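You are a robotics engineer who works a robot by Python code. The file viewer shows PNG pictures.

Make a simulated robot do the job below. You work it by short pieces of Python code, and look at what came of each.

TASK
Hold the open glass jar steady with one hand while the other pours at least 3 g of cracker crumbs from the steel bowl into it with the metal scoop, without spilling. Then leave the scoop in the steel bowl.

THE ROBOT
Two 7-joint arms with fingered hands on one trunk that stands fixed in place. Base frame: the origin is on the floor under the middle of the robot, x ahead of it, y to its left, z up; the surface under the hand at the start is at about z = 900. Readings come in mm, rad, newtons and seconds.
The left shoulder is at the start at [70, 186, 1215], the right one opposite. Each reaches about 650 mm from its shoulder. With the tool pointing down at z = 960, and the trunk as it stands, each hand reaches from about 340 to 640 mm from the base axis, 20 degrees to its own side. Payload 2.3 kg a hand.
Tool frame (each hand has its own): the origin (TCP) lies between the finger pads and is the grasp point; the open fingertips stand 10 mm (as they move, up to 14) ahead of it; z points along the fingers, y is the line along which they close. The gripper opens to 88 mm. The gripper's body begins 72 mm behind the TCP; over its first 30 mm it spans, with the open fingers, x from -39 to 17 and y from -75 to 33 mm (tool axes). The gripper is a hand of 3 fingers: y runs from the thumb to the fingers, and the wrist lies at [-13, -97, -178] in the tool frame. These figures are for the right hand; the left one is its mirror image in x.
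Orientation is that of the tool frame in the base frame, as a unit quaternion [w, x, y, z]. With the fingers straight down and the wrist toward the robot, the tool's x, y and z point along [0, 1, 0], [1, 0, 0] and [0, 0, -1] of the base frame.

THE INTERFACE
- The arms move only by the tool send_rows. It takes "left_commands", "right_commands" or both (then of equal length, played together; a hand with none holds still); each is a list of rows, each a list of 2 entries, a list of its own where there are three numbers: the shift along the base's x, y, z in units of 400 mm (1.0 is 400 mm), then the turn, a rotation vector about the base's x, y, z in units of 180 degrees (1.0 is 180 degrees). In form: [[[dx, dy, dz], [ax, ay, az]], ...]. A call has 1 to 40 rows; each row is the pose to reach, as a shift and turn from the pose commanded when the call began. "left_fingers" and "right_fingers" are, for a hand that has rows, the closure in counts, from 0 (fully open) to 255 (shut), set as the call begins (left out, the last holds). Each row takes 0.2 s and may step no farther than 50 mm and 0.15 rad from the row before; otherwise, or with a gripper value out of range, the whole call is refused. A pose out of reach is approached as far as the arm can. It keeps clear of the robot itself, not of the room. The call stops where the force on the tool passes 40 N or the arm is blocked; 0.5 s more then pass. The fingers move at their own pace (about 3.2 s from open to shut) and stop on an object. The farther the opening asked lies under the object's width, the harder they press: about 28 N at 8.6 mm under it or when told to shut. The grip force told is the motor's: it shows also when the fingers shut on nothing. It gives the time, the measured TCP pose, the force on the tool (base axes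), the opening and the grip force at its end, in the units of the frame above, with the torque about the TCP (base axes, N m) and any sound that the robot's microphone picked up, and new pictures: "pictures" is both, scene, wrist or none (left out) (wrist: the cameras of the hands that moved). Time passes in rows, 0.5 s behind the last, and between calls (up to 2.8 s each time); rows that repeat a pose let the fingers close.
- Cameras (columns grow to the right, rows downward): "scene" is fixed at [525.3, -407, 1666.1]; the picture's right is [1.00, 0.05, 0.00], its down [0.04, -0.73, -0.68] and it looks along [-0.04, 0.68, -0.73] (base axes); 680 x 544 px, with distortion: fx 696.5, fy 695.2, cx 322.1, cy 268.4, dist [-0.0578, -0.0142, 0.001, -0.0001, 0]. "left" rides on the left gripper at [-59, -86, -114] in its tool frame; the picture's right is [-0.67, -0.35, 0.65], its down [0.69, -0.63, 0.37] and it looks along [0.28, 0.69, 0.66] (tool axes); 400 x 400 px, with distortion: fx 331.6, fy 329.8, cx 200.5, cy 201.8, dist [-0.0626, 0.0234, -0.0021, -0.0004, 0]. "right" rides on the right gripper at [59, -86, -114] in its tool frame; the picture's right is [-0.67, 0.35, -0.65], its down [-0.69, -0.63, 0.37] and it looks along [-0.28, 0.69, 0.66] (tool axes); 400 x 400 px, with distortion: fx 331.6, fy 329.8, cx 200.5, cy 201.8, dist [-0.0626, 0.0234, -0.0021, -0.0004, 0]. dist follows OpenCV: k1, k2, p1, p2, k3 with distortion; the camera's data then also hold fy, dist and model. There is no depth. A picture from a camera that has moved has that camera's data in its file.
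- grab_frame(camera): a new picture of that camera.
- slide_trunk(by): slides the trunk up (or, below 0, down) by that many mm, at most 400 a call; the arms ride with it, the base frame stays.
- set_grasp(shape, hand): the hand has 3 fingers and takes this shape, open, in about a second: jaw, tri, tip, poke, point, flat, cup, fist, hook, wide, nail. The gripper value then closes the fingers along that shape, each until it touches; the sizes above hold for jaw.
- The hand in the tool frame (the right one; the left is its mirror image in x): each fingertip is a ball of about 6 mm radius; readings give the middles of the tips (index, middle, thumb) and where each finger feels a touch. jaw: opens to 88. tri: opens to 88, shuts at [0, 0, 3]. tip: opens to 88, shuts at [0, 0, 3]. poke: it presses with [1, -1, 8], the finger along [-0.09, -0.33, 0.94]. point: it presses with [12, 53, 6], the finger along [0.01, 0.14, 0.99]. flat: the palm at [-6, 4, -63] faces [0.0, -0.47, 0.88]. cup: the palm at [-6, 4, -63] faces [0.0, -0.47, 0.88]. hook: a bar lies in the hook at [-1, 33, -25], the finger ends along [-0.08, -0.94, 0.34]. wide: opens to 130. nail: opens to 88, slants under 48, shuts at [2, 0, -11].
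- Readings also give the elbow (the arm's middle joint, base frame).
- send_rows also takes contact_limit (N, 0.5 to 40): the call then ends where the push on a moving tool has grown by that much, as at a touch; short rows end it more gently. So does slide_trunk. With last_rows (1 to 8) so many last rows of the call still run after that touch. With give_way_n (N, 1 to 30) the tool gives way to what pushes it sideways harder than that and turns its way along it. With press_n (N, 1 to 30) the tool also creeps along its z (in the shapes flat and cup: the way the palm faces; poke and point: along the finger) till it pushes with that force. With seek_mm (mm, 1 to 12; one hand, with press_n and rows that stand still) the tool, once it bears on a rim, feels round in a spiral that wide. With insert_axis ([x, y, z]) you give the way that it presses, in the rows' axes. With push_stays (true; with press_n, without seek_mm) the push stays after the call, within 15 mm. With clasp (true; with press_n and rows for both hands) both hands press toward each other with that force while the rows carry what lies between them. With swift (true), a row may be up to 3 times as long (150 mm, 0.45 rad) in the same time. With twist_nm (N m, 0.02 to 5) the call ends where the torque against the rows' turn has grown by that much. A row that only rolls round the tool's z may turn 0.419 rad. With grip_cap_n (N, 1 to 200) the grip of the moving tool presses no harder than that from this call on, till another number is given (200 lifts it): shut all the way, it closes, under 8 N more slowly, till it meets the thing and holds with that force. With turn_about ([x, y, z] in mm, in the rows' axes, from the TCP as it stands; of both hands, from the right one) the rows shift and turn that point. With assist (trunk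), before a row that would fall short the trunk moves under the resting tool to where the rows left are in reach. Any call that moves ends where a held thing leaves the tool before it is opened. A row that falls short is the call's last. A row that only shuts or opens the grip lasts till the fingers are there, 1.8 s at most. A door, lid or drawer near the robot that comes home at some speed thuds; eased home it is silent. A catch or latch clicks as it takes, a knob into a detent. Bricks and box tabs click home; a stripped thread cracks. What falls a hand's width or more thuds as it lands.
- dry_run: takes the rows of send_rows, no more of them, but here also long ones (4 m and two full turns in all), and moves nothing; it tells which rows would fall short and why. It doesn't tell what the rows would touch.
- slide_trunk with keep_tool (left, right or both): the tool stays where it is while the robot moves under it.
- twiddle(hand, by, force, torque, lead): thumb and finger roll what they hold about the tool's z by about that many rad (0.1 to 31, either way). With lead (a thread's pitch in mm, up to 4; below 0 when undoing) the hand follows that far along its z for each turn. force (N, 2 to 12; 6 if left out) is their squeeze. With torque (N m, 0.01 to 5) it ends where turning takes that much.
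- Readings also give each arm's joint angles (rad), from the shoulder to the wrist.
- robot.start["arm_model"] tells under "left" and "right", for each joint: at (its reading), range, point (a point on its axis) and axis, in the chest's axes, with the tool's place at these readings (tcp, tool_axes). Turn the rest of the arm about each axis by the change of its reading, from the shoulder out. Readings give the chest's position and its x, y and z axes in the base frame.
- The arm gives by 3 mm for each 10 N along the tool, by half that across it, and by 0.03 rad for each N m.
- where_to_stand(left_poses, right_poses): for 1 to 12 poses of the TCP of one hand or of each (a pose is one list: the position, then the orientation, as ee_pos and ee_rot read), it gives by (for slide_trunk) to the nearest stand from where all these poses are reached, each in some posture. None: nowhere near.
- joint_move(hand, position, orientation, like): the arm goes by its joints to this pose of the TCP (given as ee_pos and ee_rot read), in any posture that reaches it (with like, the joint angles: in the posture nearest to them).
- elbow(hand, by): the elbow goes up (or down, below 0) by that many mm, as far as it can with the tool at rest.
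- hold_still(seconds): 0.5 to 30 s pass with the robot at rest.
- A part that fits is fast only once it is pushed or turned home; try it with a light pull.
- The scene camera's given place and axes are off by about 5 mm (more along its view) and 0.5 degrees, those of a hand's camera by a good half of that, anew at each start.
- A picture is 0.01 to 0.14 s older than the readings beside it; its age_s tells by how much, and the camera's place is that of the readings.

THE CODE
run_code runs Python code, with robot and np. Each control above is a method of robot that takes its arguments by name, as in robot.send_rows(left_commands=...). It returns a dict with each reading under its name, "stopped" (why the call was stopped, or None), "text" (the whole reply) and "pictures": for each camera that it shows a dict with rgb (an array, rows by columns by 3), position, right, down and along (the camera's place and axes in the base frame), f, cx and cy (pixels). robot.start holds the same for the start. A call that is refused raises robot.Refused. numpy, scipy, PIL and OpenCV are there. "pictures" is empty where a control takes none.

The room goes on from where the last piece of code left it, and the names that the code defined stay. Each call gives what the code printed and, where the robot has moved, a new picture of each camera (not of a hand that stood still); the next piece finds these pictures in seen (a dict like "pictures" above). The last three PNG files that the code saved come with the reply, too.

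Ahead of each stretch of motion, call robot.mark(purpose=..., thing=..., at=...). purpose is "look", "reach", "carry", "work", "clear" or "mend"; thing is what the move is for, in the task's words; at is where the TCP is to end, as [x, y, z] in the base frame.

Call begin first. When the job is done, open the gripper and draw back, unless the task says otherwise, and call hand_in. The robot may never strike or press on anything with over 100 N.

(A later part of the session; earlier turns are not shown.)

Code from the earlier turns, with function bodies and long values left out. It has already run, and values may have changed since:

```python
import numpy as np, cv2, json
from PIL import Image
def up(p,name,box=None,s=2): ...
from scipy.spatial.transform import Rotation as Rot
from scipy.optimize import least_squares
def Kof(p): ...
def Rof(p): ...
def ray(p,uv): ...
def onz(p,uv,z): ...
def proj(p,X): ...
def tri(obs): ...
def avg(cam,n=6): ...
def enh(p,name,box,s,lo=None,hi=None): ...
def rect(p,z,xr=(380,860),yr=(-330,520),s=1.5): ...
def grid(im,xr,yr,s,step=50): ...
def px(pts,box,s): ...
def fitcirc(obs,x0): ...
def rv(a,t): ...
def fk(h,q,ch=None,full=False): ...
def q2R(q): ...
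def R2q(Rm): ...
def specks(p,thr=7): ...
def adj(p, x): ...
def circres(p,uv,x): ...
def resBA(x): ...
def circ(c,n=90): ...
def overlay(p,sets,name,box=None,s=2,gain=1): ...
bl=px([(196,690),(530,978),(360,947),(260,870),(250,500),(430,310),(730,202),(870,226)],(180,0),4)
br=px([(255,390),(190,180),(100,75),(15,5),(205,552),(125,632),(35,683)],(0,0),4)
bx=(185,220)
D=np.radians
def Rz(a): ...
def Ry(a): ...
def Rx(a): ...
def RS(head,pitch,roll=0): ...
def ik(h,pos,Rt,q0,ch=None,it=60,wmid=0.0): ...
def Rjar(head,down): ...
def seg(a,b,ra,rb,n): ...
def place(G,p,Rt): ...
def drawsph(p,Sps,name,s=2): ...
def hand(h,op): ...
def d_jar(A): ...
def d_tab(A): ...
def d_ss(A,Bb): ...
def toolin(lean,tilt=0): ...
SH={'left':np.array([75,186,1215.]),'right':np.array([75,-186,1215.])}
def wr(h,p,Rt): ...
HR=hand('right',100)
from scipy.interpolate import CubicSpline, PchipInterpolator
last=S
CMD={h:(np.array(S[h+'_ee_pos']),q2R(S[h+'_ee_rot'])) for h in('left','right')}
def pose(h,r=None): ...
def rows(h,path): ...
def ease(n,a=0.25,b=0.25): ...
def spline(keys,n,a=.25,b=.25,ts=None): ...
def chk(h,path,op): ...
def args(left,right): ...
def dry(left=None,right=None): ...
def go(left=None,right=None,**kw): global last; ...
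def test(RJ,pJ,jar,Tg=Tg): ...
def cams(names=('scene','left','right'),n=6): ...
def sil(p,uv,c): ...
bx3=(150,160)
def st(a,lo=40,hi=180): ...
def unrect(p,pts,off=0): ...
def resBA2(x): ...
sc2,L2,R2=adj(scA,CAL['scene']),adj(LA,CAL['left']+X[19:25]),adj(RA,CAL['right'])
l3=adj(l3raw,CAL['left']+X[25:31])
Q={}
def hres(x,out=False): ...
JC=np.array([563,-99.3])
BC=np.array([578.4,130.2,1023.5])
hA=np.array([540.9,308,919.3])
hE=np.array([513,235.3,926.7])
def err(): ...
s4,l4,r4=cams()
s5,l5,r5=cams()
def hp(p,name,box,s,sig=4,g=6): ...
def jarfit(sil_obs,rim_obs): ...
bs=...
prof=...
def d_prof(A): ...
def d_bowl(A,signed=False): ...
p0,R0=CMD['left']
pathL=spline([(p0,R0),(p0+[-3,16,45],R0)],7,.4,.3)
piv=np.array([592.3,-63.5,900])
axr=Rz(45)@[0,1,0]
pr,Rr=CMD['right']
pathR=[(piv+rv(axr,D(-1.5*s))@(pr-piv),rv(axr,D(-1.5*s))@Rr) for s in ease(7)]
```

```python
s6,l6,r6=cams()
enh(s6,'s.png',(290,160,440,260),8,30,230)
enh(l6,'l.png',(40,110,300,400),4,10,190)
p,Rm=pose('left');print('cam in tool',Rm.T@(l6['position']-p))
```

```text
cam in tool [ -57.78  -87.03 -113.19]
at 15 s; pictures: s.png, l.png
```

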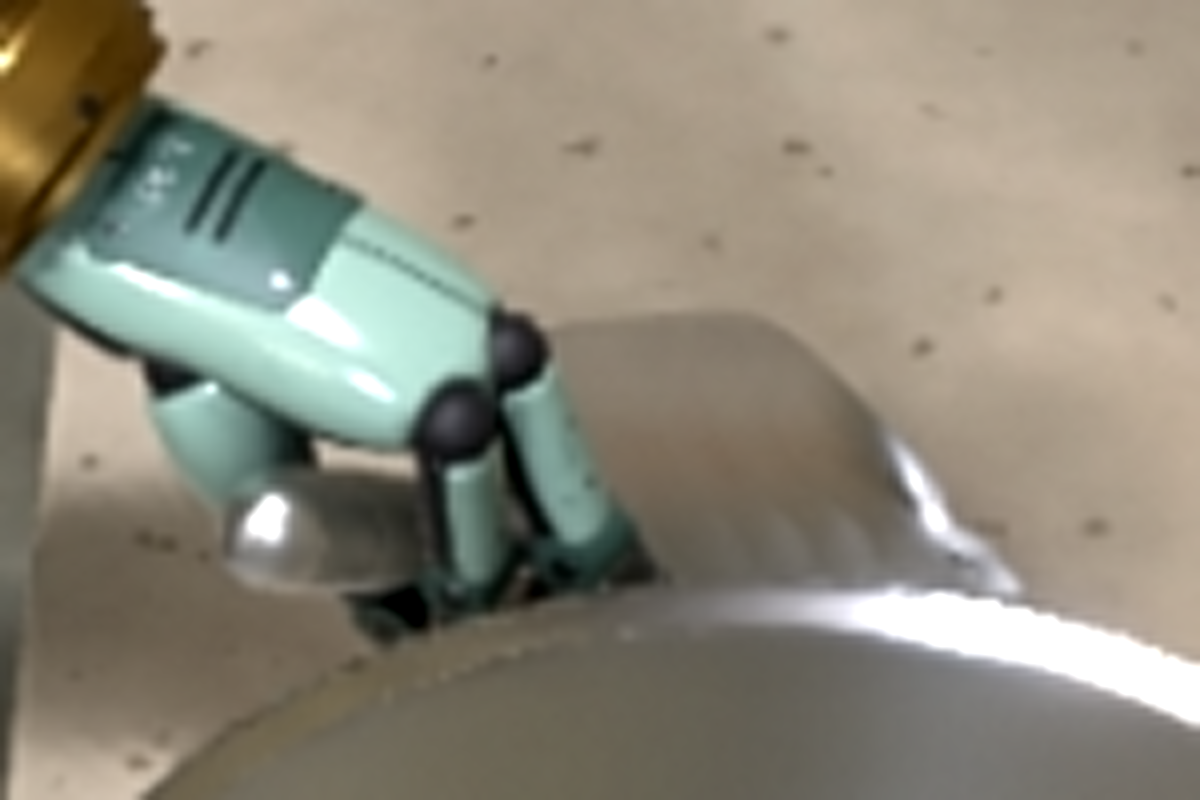

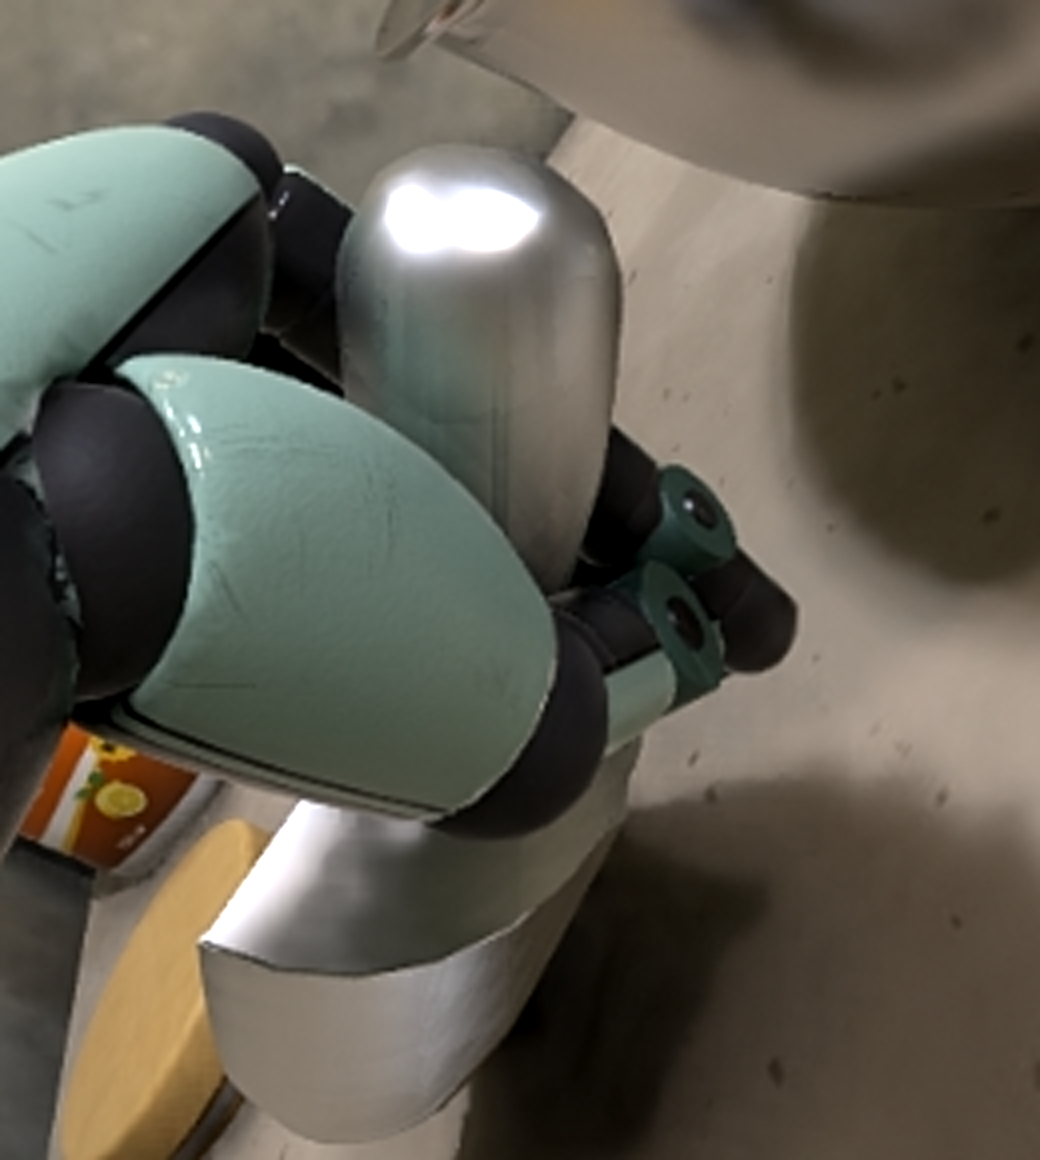

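```python
O0=(Q['c1']+Q['c2'])/2; Y0=(Q['c2']-Q['c1']); Wd=np.linalg.norm(Y0)/2; Y0/=2*Wd
X0=np.cross(Y0,[0,0,1]);X0/=np.linalg.norm(X0); F0=np.c_[X0,Y0,np.cross(X0,Y0)]
mA=F0.T@(hA-O0); mE=F0.T@(hE-O0); print(Wd,mA,mE)
def rimcurve(x,n=120):
    c=np.r_[[[0,Wd,0]],x[:12].reshape(4,3),[[x[12],0,x[13]]]]; c=np.r_[c,c[-2::-1]*[1,-1,1]]
    t=np.r_[0,np.cumsum(np.linalg.norm(np.diff(c,axis=0),axis=1))]
    return CubicSpline(t,c,bc_type='natural')(np.linspace(0,t[-1],n))
def dcurve(p,C,uv):
    u=proj(p,C);a=u[:-1];b=u[1:]-a
    t=np.clip(((uv[:,None]-a)*b).sum(2)/((b*b).sum(1)+1e-9),0,1); d=np.linalg.norm(uv[:,None]-a-t[...,None]*b,axis=2).min(1)
    return d*np.linalg.norm(C.mean(0)-p['position'])/p['f']
oL=px([(430,305),(300,355),(215,398),(175,440),(155,510),(160,580),(178,665),(310,752),(400,722),(500,688)],bx,8)
oS=px([(160,520),(250,340),(330,235),(400,185),(500,172),(620,168),(780,190),(870,212),(905,255),(870,325),(800,445)],(330,195),12)
o3=px([(330,572),(230,672),(102,1000),(105,1100),(118,1180),(400,1070),(250,1195)],bx3,5)
x0=np.array([45,35,-2,85,33,-6,105,25,-14,113,13,-22,115,-25.])
def rr(x):
    C=rimcurve(x)@F0.T+O0
    return np.r_[dcurve(L2,C,oL),dcurve(sc2,C,oS),dcurve(l3,C,o3),(x-x0)/12]
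r=least_squares(rr,x0); SX=r.x; print(SX,r.fun[:-14].round(1))
C=rimcurve(SX)@F0.T+O0
overlay(L2,[C],'l.png',(185,220,345,340),8);overlay(sc2,[C],'s.png',(330,195,420,250),12);overlay(l3,[C],'a.png',(150,160,400,400),4)
```

```text
35.506060814466494 [ -0.84  -0.14 -13.56] [-78.69   0.43  -5.93]
[ 44.33  37.    -0.3   92.38  37.63  -6.05 113.21  32.64 -14.39 126.42
   4.35 -23.29 115.84 -20.71] [0.5 0.3 0.2 0.  0.  0.4 0.4 1.2 0.5 0.3 0.6 0.3 0.2 0.4 0.2 0.2 0.4 0.4
 0.1 1.1 1.6 0.1 0.3 0.7 0.2 0.1 0.2 0.8]
at 15 s; pictures: l.png, s.png, a.png
```

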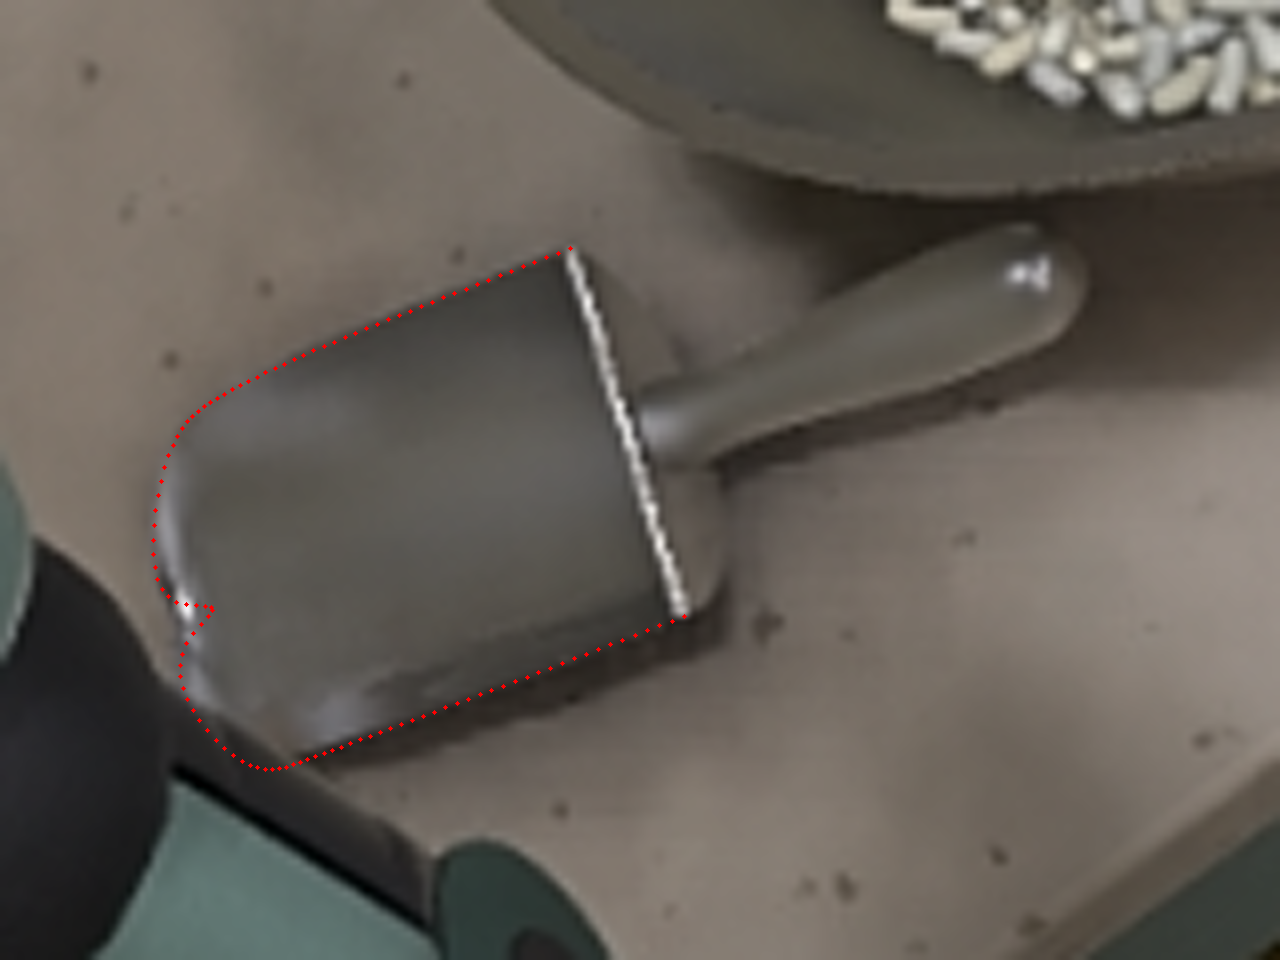

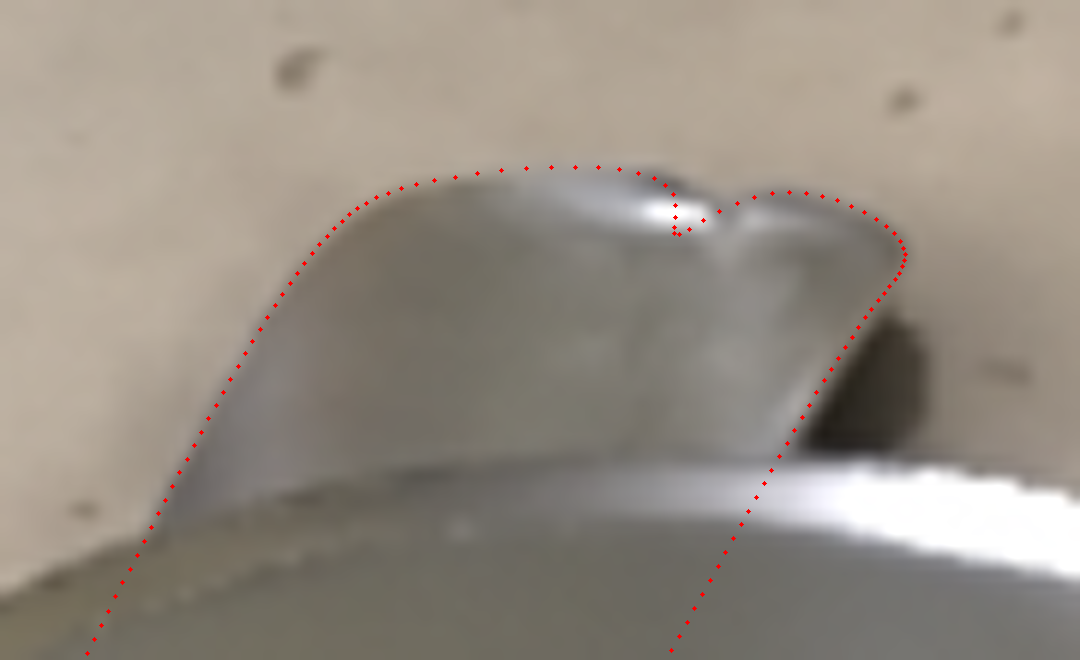

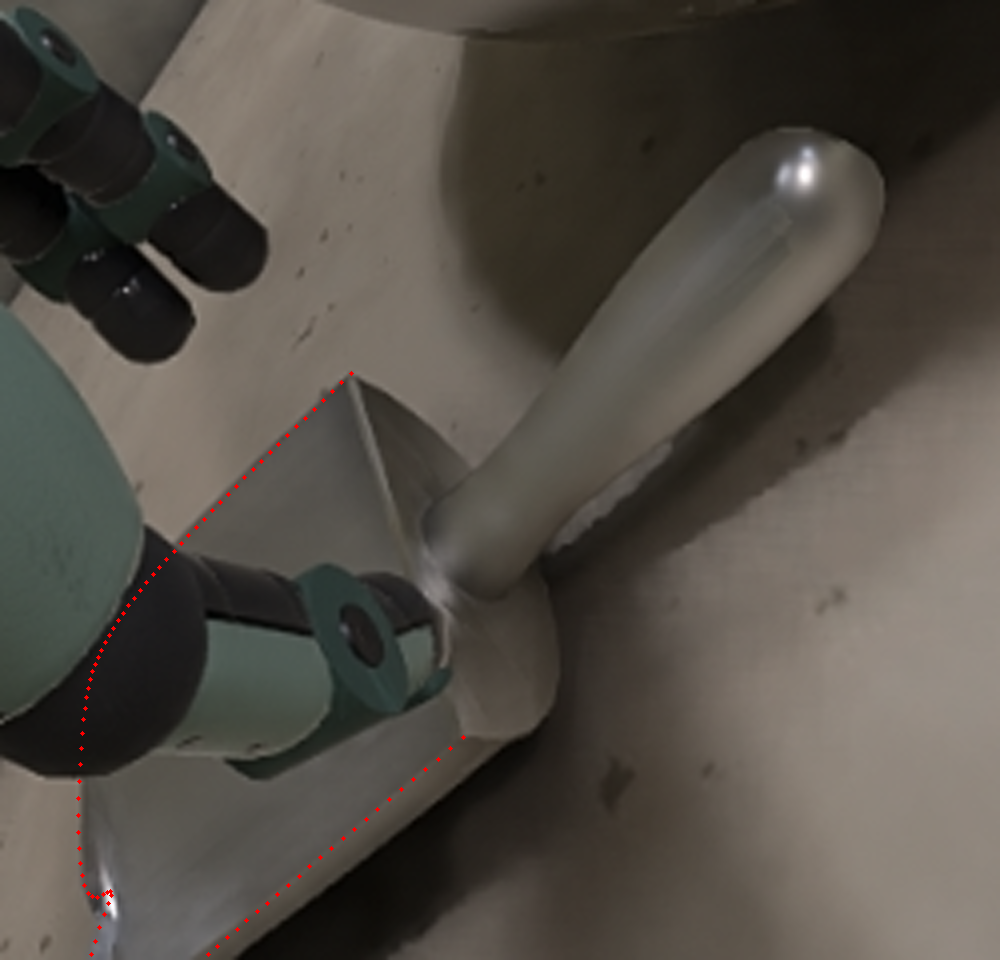

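```python
SX=np.array([44,37,-.5,90,37,-5,110,31,-14,120,16,-24,122,-27.])
RIM=rimcurve(SX)
mu=(mE-mA)/np.linalg.norm(mE-mA)
HS=np.array([np.r_[mA+t*mu,np.interp(t,[0,12,25,40,55,68,77],[8,7.7,8.1,9.4,10.7,10.8,9.8])] for t in np.linspace(0,77,40)])
ph=np.linspace(-np.pi/2,np.pi/2,31); ARC=np.c_[0*ph,Wd*np.sin(ph),-31*np.cos(ph)]
BLADE=np.concatenate([np.linspace([0,Wd*np.sin(f),-31*np.cos(f)],c,8) for c in RIM[36:84:2] for f in [np.arctan2(c[1]/37,-c[2]/29)]])
SCOOP=np.r_[HS,np.c_[np.r_[RIM,ARC,BLADE],np.zeros(len(RIM)+len(ARC)+len(BLADE))]]
def dhand(p,H,uv):
    d=ray(p,uv); v=H[:,:3]-p['position']
    return (np.linalg.norm(np.cross(d[:,None],v[None]),axis=2)-H[:,3]).min(1)
def fitscoop(obs,O,F):
    def res(x):
        Fm=Rot.from_rotvec(x[3:]).as_matrix()@F; Om=O+x[:3]; r=[]
        for kind,p,uv,w in obs:
            if kind=='h': r.append(w*dhand(p,place(HS,Om,Fm),uv))
            if kind=='rim': r.append(w*dcurve(p,RIM@Fm.T+Om,uv))
            if kind=='arc': r.append(w*dcurve(p,ARC@Fm.T+Om,uv))
            if kind=='top': r.append(w*dcurve(p,np.linspace([0,-Wd,0],[0,Wd,0],9)@Fm.T+Om,uv))
            if kind in('c1','c2'):
                Xp=Om+Fm@[0,Wd if kind=='c2' else -Wd,0]; r.append(w*np.cross(ray(p,uv[0]),Xp-p['position']))
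        return np.concatenate(r)
    r=least_squares(res,np.zeros(6),x_scale=[1,1,1,.01,.01,.01]); print('res',r.fun.round(1))
    return O+r.x[:3],Rot.from_rotvec(r.x[3:]).as_matrix()@F
def hpr(F): return Rot.from_matrix(F).as_euler('ZYX',degrees=True)
f6=lambda pts:px(pts,(40,110),4); g6=lambda pts:px(pts,(290,160),8)
O6,F6=fitscoop([('h',l6,f6([(338,290),(345,380),(370,185),(470,143),(570,178),(622,290),(612,430),(585,540)]),1),('c2',l6,f6([(200,943)]),1),('top',l6,f6([(300,803)]),1),
 ('rim',l6,f6([(205,1000),(225,1080),(270,1125),(350,1143)]),.6),('arc',l6,f6([(385,975),(530,912)]),.4),
 ('h',s6,g6([(222,540),(260,475),(270,588),(380,475)]),.5),('rim',s6,g6([(560,325),(740,312),(800,340),(880,420),(950,520),(1015,580)]),.4)],np.array([530,320,995.]),RS(55,25,0))
print(O6,hpr(F6),'lowest',d_tab(place(SCOOP,O6,F6)),'bowl',d_bowl(place(SCOOP,O6,F6)))
p,Rm=pose('left'); print('handle in tool',((place(HS,O6,F6)[::6,:3]-p)@Rm)); print('wrist in scoop',F6.T@(wr('left',p,Rm)-O6))
overlay(l6,[RIM@F6.T+O6,ARC@F6.T+O6,place(HS,O6,F6)[:,:3]],'l.png',(40,110,300,400),4,1.3);overlay(s6,[RIM@F6.T+O6,ARC@F6.T+O6,place(HS,O6,F6)[:,:3]],'s.png',(290,160,440,260),8)
```

```text
res [ 0.9  0.2  0.9  0.  -0.2  0.4  0.4  0.3 -0.   0.3  0.5  0.6  0.5  0.2
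  0.6  1.4  0.2  0.7  0.3 -0.1  0.4 -0.9  0.3  0.3  0.1  1.5  1.2  0.1]
[543.24 327.37 986.37] [43.67 25.59 11.74] lowest 8.665712372086318 bowl 31.691561090417917
handle in tool [[ 30.11   2.21  -6.8 ]
 [ 21.42   0.44 -14.65]
 [ 12.73  -1.34 -22.51]
 [  4.04  -3.11 -30.36]
 [ -4.65  -4.88 -38.21]
 [-13.34  -6.65 -46.06]
 [-22.04  -8.42 -53.91]]
wrist in scoop [-137.07  137.58   30.25]
at 15 s; pictures: l.png, s.png
```

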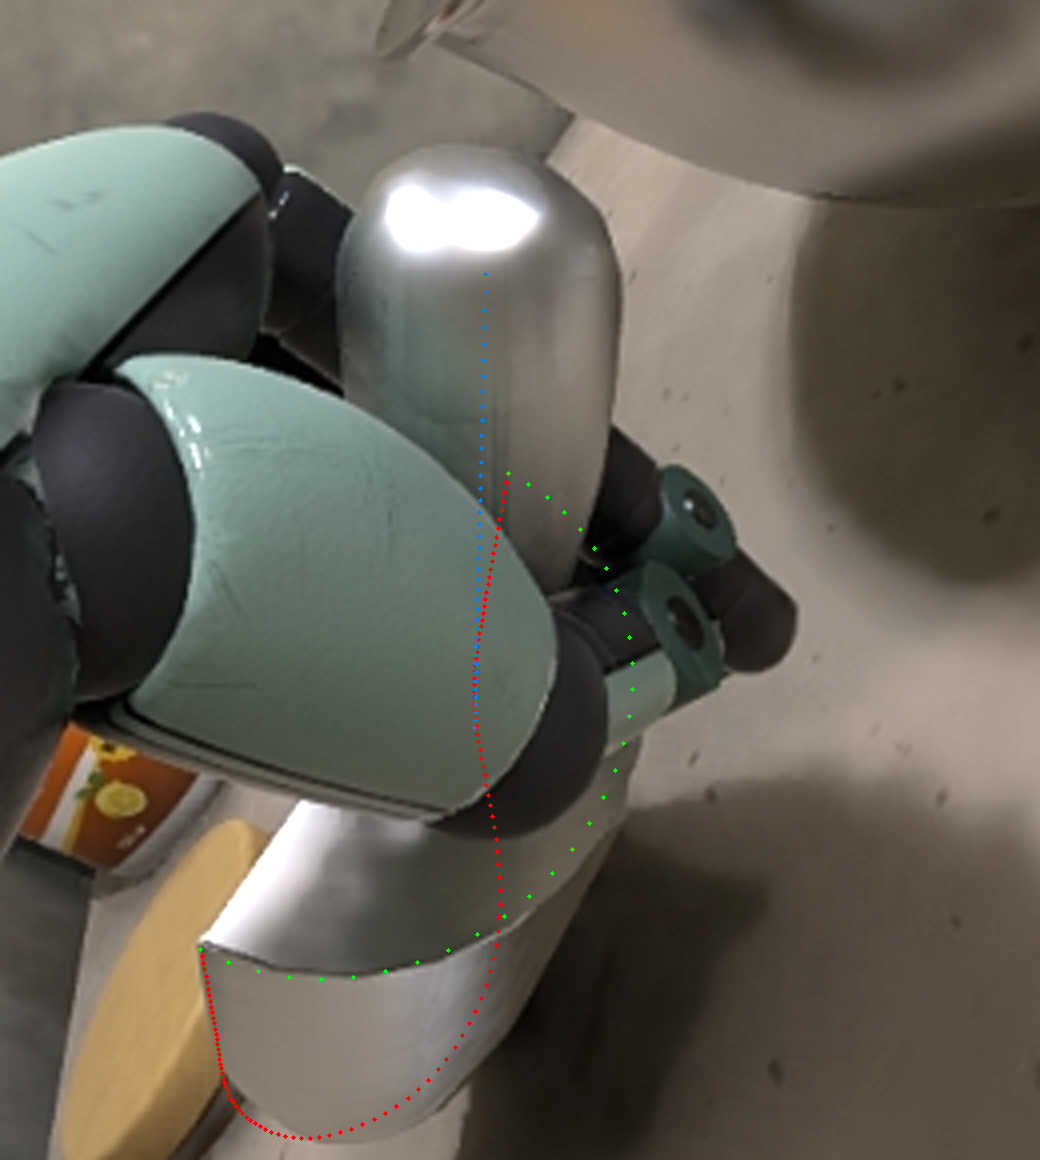

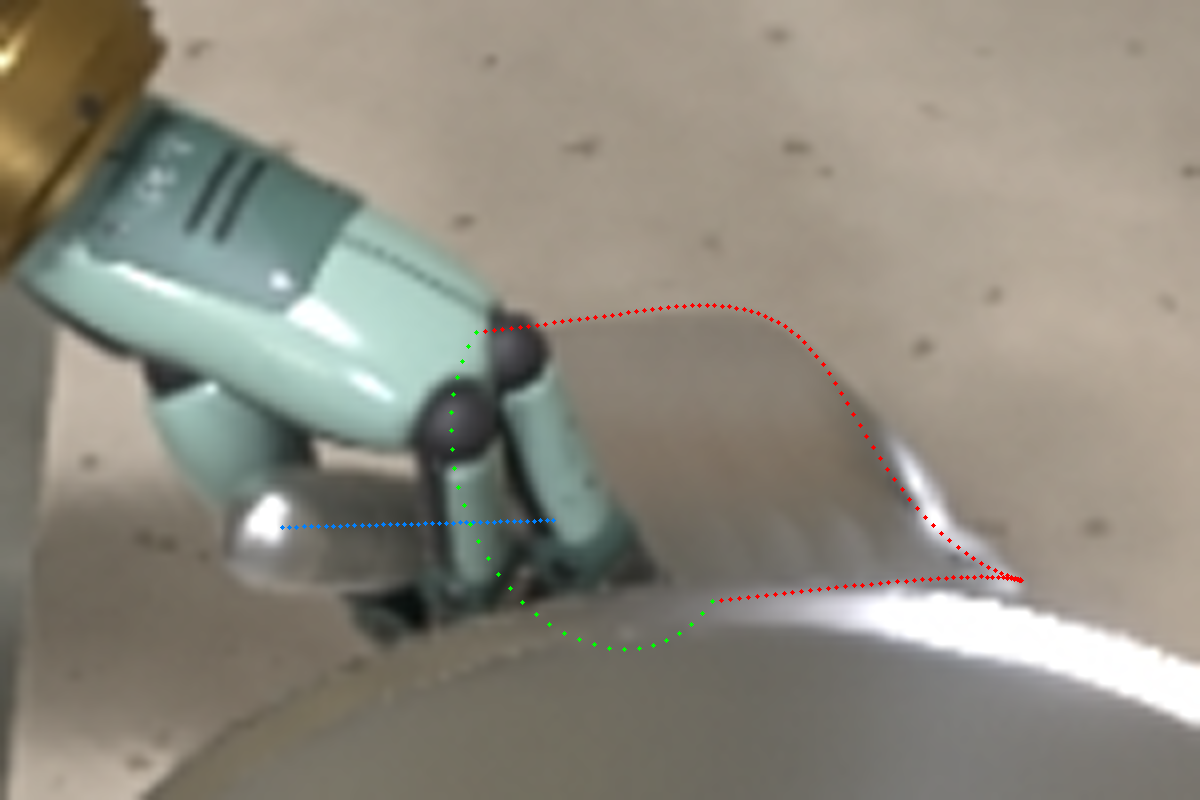

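```python
def setgrip(O,F):
    global gp,gR
    p,Rm=CMD['left']; gp=F.T@(p-O); gR=F.T@Rm
setgrip(O6,F6)
LIP=np.array([122,0,-27.])
def at(lp,hd,pt,ro=0):
    F=RS(hd,pt,ro); O=np.array(lp,float)-F@LIP; return O+F@gp,F@gR
def scp(k):
    F=k[1]@gR.T; return k[0]-F@gp,F
HL=hand('left',0)
print({k:place(v,gp,gR)[0].round() for k,v in HL.items()},place(HL['cam'],gp,gR)[1],gp)
AR=np.r_[place(HR,*CMD['right']),seg(wr('right',*CMD['right']),last['right_elbow'],28,36,8)]
JC=np.array([561,-96.])
for hd in (0,20):
  u=Rz(hd)[:,0]
  for s,z in ((-60,935),(-45,918),(-20,912),(10,911),(40,912),(65,922),(85,943),(98,970),(100,1000)):
    o=[]
    for pt in range(-10,71,5):
        k=at(np.r_[BC[:2],z]+s*u,hd,pt)
        dh=d_bowl(place(HL,*k)); ds=d_bowl(place(SCOOP,*scp(k)),True)
        if dh>6 and ds>4: o.append((pt,round(dh),round(ds),round(np.linalg.norm(wr('left',*k)-SH['left']))))
    print(hd,s,z,o[:3])
for hd in (-20,-10,0,10,20):
    print(hd,[(round(np.linalg.norm(wr('left',*k)-SH['left'])),round(d_ss(np.r_[place(HL,*k),place(SCOOP,*scp(k))],AR)),round(d_bowl(place(HL,*k)))) for k in [at(np.r_[JC,z],hd,pt) for z,pt in((1115,-8),(1095,0),(1075,20),(1060,35),(1050,50),(1050,60))]])
```

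```text
{'wrist': array([-135.,  137.,   31.,   28.]), 'flange': array([-87., 110.,  33.,  12.]), 'palm': array([-74.,  70.,  22.,  19.]), 'fing': array([-62., -11.,  29.,   9.]), 'thumb': array([-74.,  39.,   1.,  15.]), 'cam': array([-162.,   73.,  -30.,   20.])} [-179.25   87.03  -29.05   14.  ] [-18.65 -18.31 -28.7 ]
0 -60 935 [(60, 19, 7, 375), (65, 26, 15, 396), (70, 33, 22, 418)]
0 -45 918 [(65, 14, 15, 412), (70, 25, 15, 434)]
0 -20 912 [(55, 8, 9, 396), (60, 18, 9, 416), (65, 30, 9, 437)]
0 10 911 [(45, 11, 8, 390), (50, 26, 8, 407), (55, 37, 8, 426)]
0 40 912 [(35, 8, 9, 390), (40, 23, 9, 403), (45, 38, 9, 418)]
0 65 922 [(30, 16, 9, 400), (35, 29, 9, 411), (40, 43, 9, 425)]
0 85 943 [(20, 6, 9, 397), (25, 20, 9, 404), (30, 36, 9, 413)]
0 98 970 [(15, 15, 11, 396), (20, 31, 11, 401), (25, 48, 11, 410)]
0 100 1000 [(5, 11, 19, 385), (10, 27, 19, 386), (15, 44, 19, 390)]
20 -60 935 [(60, 19, 7, 329), (65, 26, 15, 350), (70, 33, 22, 372)]
20 -45 918 [(65, 14, 15, 366), (70, 25, 15, 387)]
20 -20 912 [(55, 8, 9, 350), (60, 18, 9, 370), (65, 30, 9, 391)]
20 10 911 [(45, 11, 8, 344), (50, 26, 8, 361), (55, 37, 8, 379)]
20 40 912 [(35, 8, 9, 346), (40, 23, 9, 358), (45, 38, 9, 373)]
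20 65 922 [(30, 16, 9, 356), (35, 29, 9, 366), (40, 43, 9, 379)]
20 85 943 [(20, 6, 9, 353), (25, 20, 9, 359), (30, 36, 9, 368)]
20 98 970 [(15, 15, 11, 352), (20, 31, 11, 356), (25, 48, 11, 364)]
20 100 1000 [(5, 11, 19, 343), (10, 27, 19, 342), (15, 44, 19, 345)]
-20 [(303, 44, 99), (304, 44, 106), (333, 63, 139), (380, 77, 149), (440, 75, 160), (484, 74, 170)]
-10 [(282, 27, 123), (283, 27, 127), (311, 51, 156), (357, 68, 163), (417, 75, 170), (461, 74, 177)]
0 [(277, 15, 148), (278, 14, 151), (301, 41, 173), (343, 61, 176), (399, 75, 179), (442, 74, 183)]
10 [(291, 12, 174), (290, 11, 177), (307, 40, 188), (341, 61, 188), (389, 75, 187), (426, 75, 189)]
20 [(320, 17, 194), (318, 20, 195), (325, 47, 200), (349, 66, 198), (386, 76, 195), (417, 76, 195)]
at 15 s; pictures: none, as the robot has not moved
```

```python
def chk2(path):
    A=[place(HL,*k) for k in path]; Sx=[place(SCOOP,*scp(k)) for k in path]; pp=[CMD['left']]+list(path)
    st=max(np.linalg.norm(a[0]-b[0]) for a,b in zip(pp,pp[1:])); sr=max(Rot.from_matrix(a[1]@b[1].T).magnitude() for a,b in zip(pp,pp[1:]))
    print('hand: bowl %.0f jar %.0f tab %.0f right %.0f | scoop: bowl %.1f jar %.1f tab %.0f right %.0f | step %.0f %.3f reach %.0f'%(min(map(d_bowl,A)),min(map(d_jar,A)),min(map(d_tab,A)),min(d_ss(a,AR) for a in A),min(map(d_bowl,Sx)),min(map(d_jar,Sx)),min(map(d_tab,Sx)),min(d_ss(a,AR) for a in Sx),st,sr,max(np.linalg.norm(wr('left',*k)-SH['left']) for k in path)))
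lp0=O6+F6@LIP; print(lp0)
pathL=spline([CMD['left'],at(lp0+[0,-8,75],36,14,11),at([625,345,1060],24,4,10)],12)
chk2(pathL); dry(pathL)
robot.mark(purpose='carry',thing='metal scoop',at=pathL[-1][0].tolist())
go(pathL); err()
```

```text
[610.77 399.43 909.82]
hand: bowl 21 jar 300 tab 56 right 329 | scoop: bowl 32.1 jar 307.7 tab 12 right 331 | step 12 0.058 reach 370
every row is in reach
left fingertips at the last pose, as now bent (base frame): [[498.0, 269.0, 1061.0], [507.0, 275.0, 1068.0], [502.0, 271.0, 1067.0]]
clock: 18.1
left_ee_pos: [501.5, 272.2, 1065.1]
left_ee_rot: [0.167, 0.862, 0.381, 0.291]
left_wrist_force: [-0.3, -0.4, -0.9]
left_wrist_torque: [-0.02, 0.02, 0.04]
left_gripper_width: 0.3
left_gripper_force: 28.0
left_shape: jaw
left_fingertips: [[-3.8, -4.2, 0.9], [11.6, 1.8, 0.9], [2.2, 1.2, -1.3]]
left_touch: [[-5.2, 10.2, -40.0], -, [3.3, -6.0, -24.3]]
left_joint angles: [1.756, 1.36, 1.11, 1.735, -0.279, -0.122, -1.742]
left_elbow: [143.1, 404.4, 1217.4]
right_ee_pos: [561.3, -99.7, 965.7]
right_ee_rot: [-0.282, 0.689, 0.353, 0.566]
right_wrist_force: [0.0, 1.4, 0.2]
right_wrist_torque: [-0.02, -0.15, 0.05]
right_gripper_width: 96.9
right_gripper_force: 14.2
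right_shape: wide
right_fingertips: [[5.8, 50.2, 1.3], [-8.6, 49.0, 4.1], [1.0, -57.3, -3.1]]
right_touch: [[5.9, 45.7, -11.0], [-9.1, 45.1, 3.8], [2.9, -41.8, -31.2]]
right_joint angles: [1.477, 0.3, 0.45, 1.29, -0.572, 1.037, 1.183]
right_elbow: [290.0, -243.0, 1172.6]
left joints allow a turn about the tool's z of: [2.793, -6.283]
trunk travel left (down, up): [-773.0, 67.0]
chest position: [6.3, 2.6, 1216.0]
chest axes: [[1.0, 0.0, -0.0052], [0.0, 1.0, -0.0022], [0.0052, 0.0022, 1.0]]
left [-2.23  0.61  0.13] [-0.07 -0.15  0.03]
right [-2.82 -2.39  1.28] [-0.23 -0.32 -0.26]
at 18 s; pictures: scene, left
```

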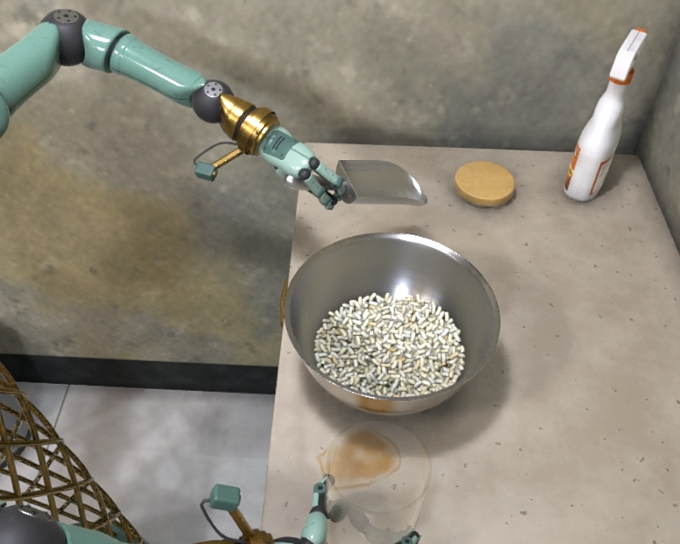

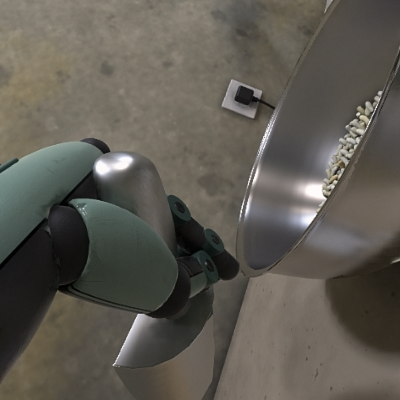

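```python
s7,l7=cams(('scene','left'))
enh(s7,'s.png',(270,130,440,230),8,30,230)
enh(l7,'l.png',(40,110,300,400),4,10,170)
p,Rm=pose('left');print('cam in tool',Rm.T@(l7['position']-p))
print(np.abs(cv2.GaussianBlur(l7['rgbf']-seen['left']['rgb'],(0,0),1.2)).max())
```

```text
cam in tool [ -59.65  -84.78 -112.94]
6.9356832966711774
at 18 s; pictures: s.png, l.png
```

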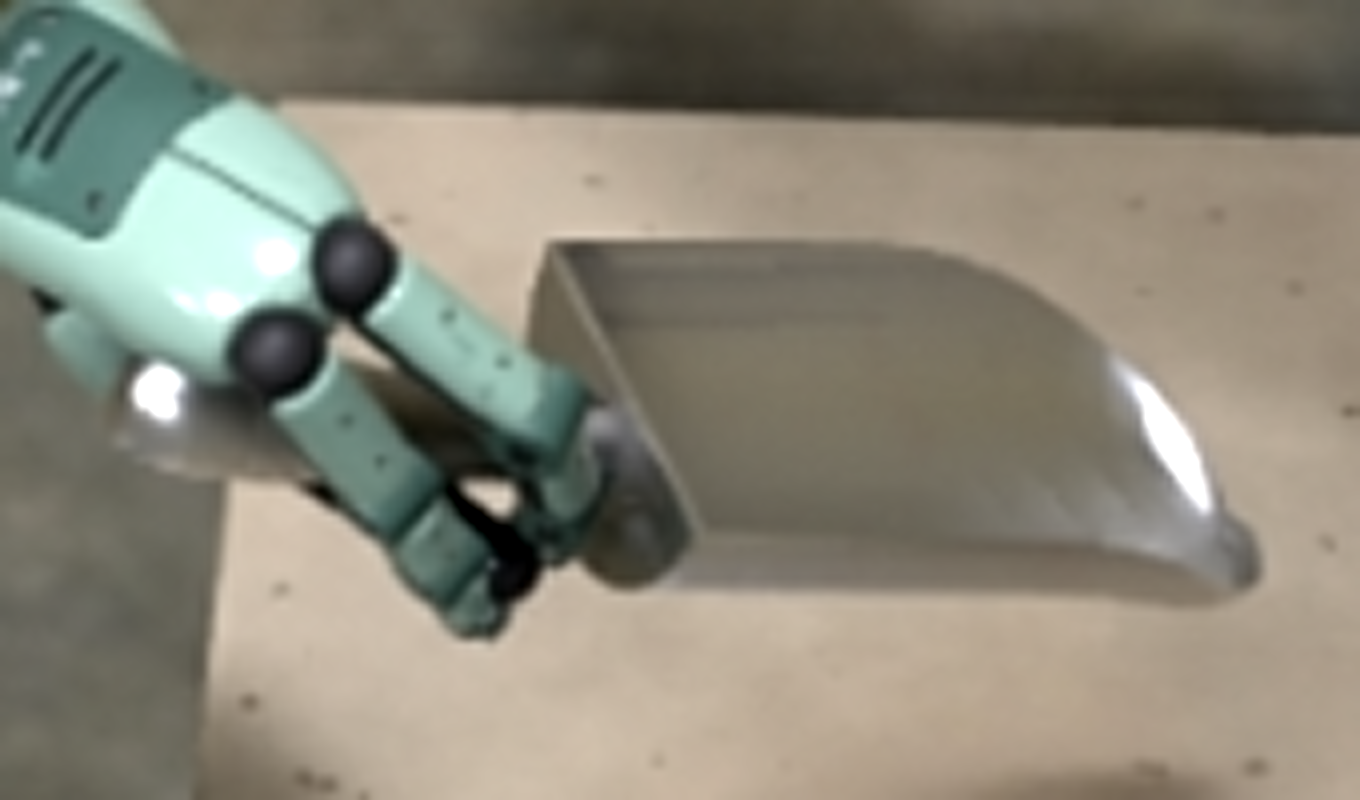

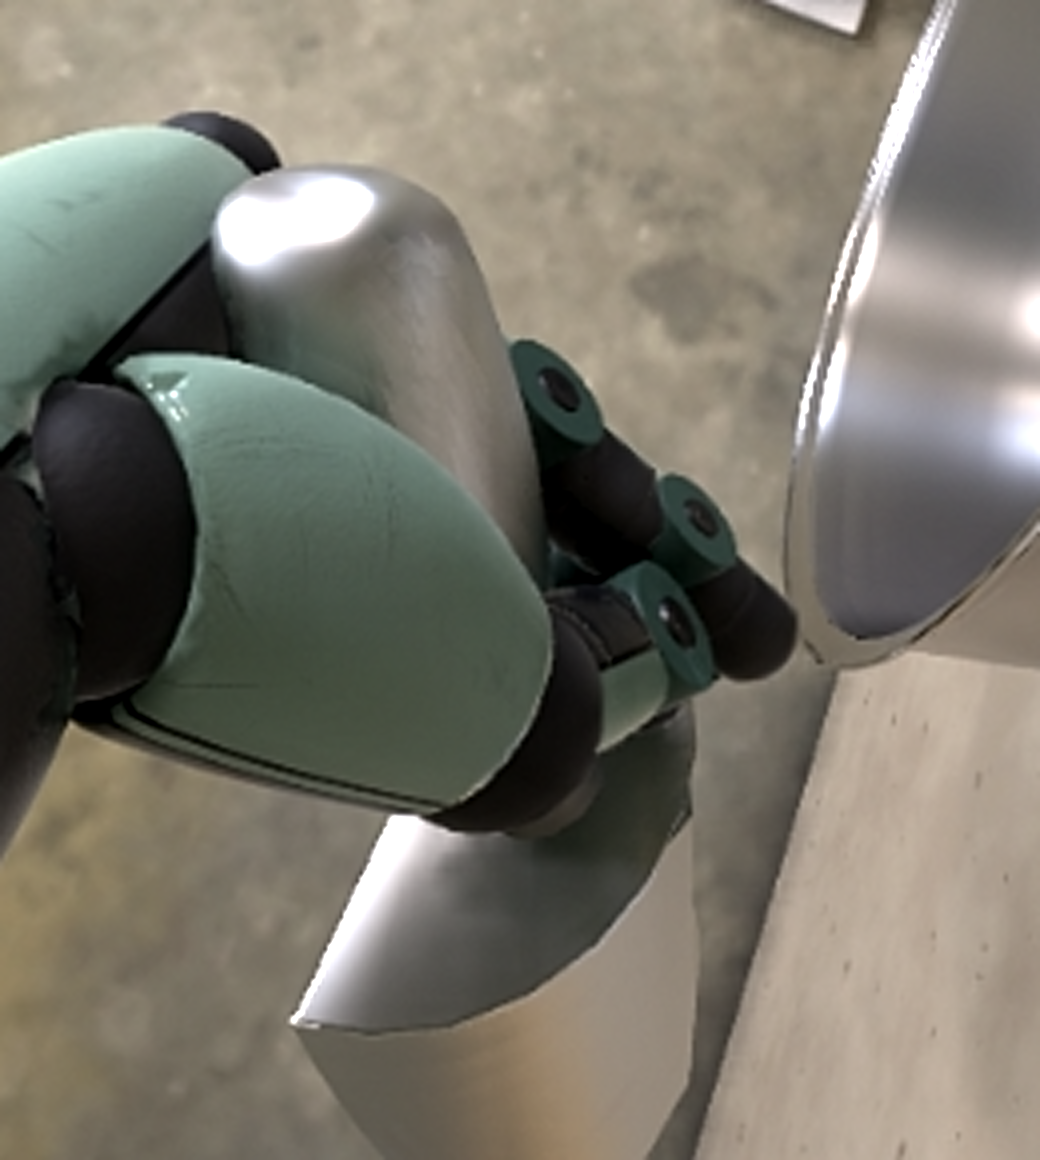

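```python
g7=lambda pts:px(pts,(270,130),8)
obs7=[('h',l7,f6([(212,240),(228,330),(250,183),(340,164),(440,200),(490,310),(530,430),(548,550)]),1),('c2',l7,f6([(291,1022)]),1),('top',l7,f6([(392,817)]),1),
 ('rim',l7,f6([(335,1095),(378,1158)]),.6),('arc',l7,f6([(450,1027),(595,945),(690,815)]),.3),
 ('c2',s7,g7([(551,241)]),.7),('c1',s7,g7([(700,530)]),.7),('h',s7,g7([(112,420),(160,470),(260,478)]),.4),('rim',s7,g7([(700,240),(880,241),(990,270),(1080,330),(1170,405),(1215,490),(1262,565),(850,535),(1080,545),(1170,562),(1230,588)]),.5)]
O7,F7=fitscoop(obs7,*scp(CMD['left']))
print(O7,hpr(F7),'was',scp(CMD['left'])[0],hpr(scp(CMD['left'])[1]))
p,Rm=pose('left'); print('handle in tool',((place(HS,O7,F7)[::6,:3]-p)@Rm)); print('wrist in scoop',F7.T@(wr('left',p,Rm)-O7))
overlay(l7,[RIM@F7.T+O7,ARC@F7.T+O7,place(HS,O7,F7)[:,:3]],'l.png',(40,110,300,400),4,1.3);overlay(s7,[RIM@F7.T+O7,ARC@F7.T+O7,place(HS,O7,F7)[:,:3],np.array(last['left_fingertips'])@Rm.T+p],'s.png',(270,130,440,230),8)
```

```text
res [ 1.  -0.7  1.4  0.4  0.4 -0.4 -0.1 -0.2  0.1 -0.5 -0.2  1.4  0.7  0.8
  0.3  0.6  1.  -0.  -0.1 -0.2  0.1 -0.2 -0.2  0.1  0.2 -0.2  0.2  0.3
  0.6  1.   1.9  1.9  1.5  0.1  0.1  0.6  1.6]
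[ 518.67  292.99 1088.6 ] [22.69 16.15  3.83] was [ 517.42  291.97 1095.04] [24.  4. 10.]
handle in tool [[ 25.72  -0.37  -1.66]
 [ 18.68  -1.04 -11.17]
 [ 11.65  -1.71 -20.67]
 [  4.61  -2.38 -30.18]
 [ -2.43  -3.05 -39.68]
 [ -9.47  -3.72 -49.19]
 [-16.51  -4.4  -58.69]]
wrist in scoop [-151.84  128.89   20.26]
at 18 s; pictures: l.png, s.png
```

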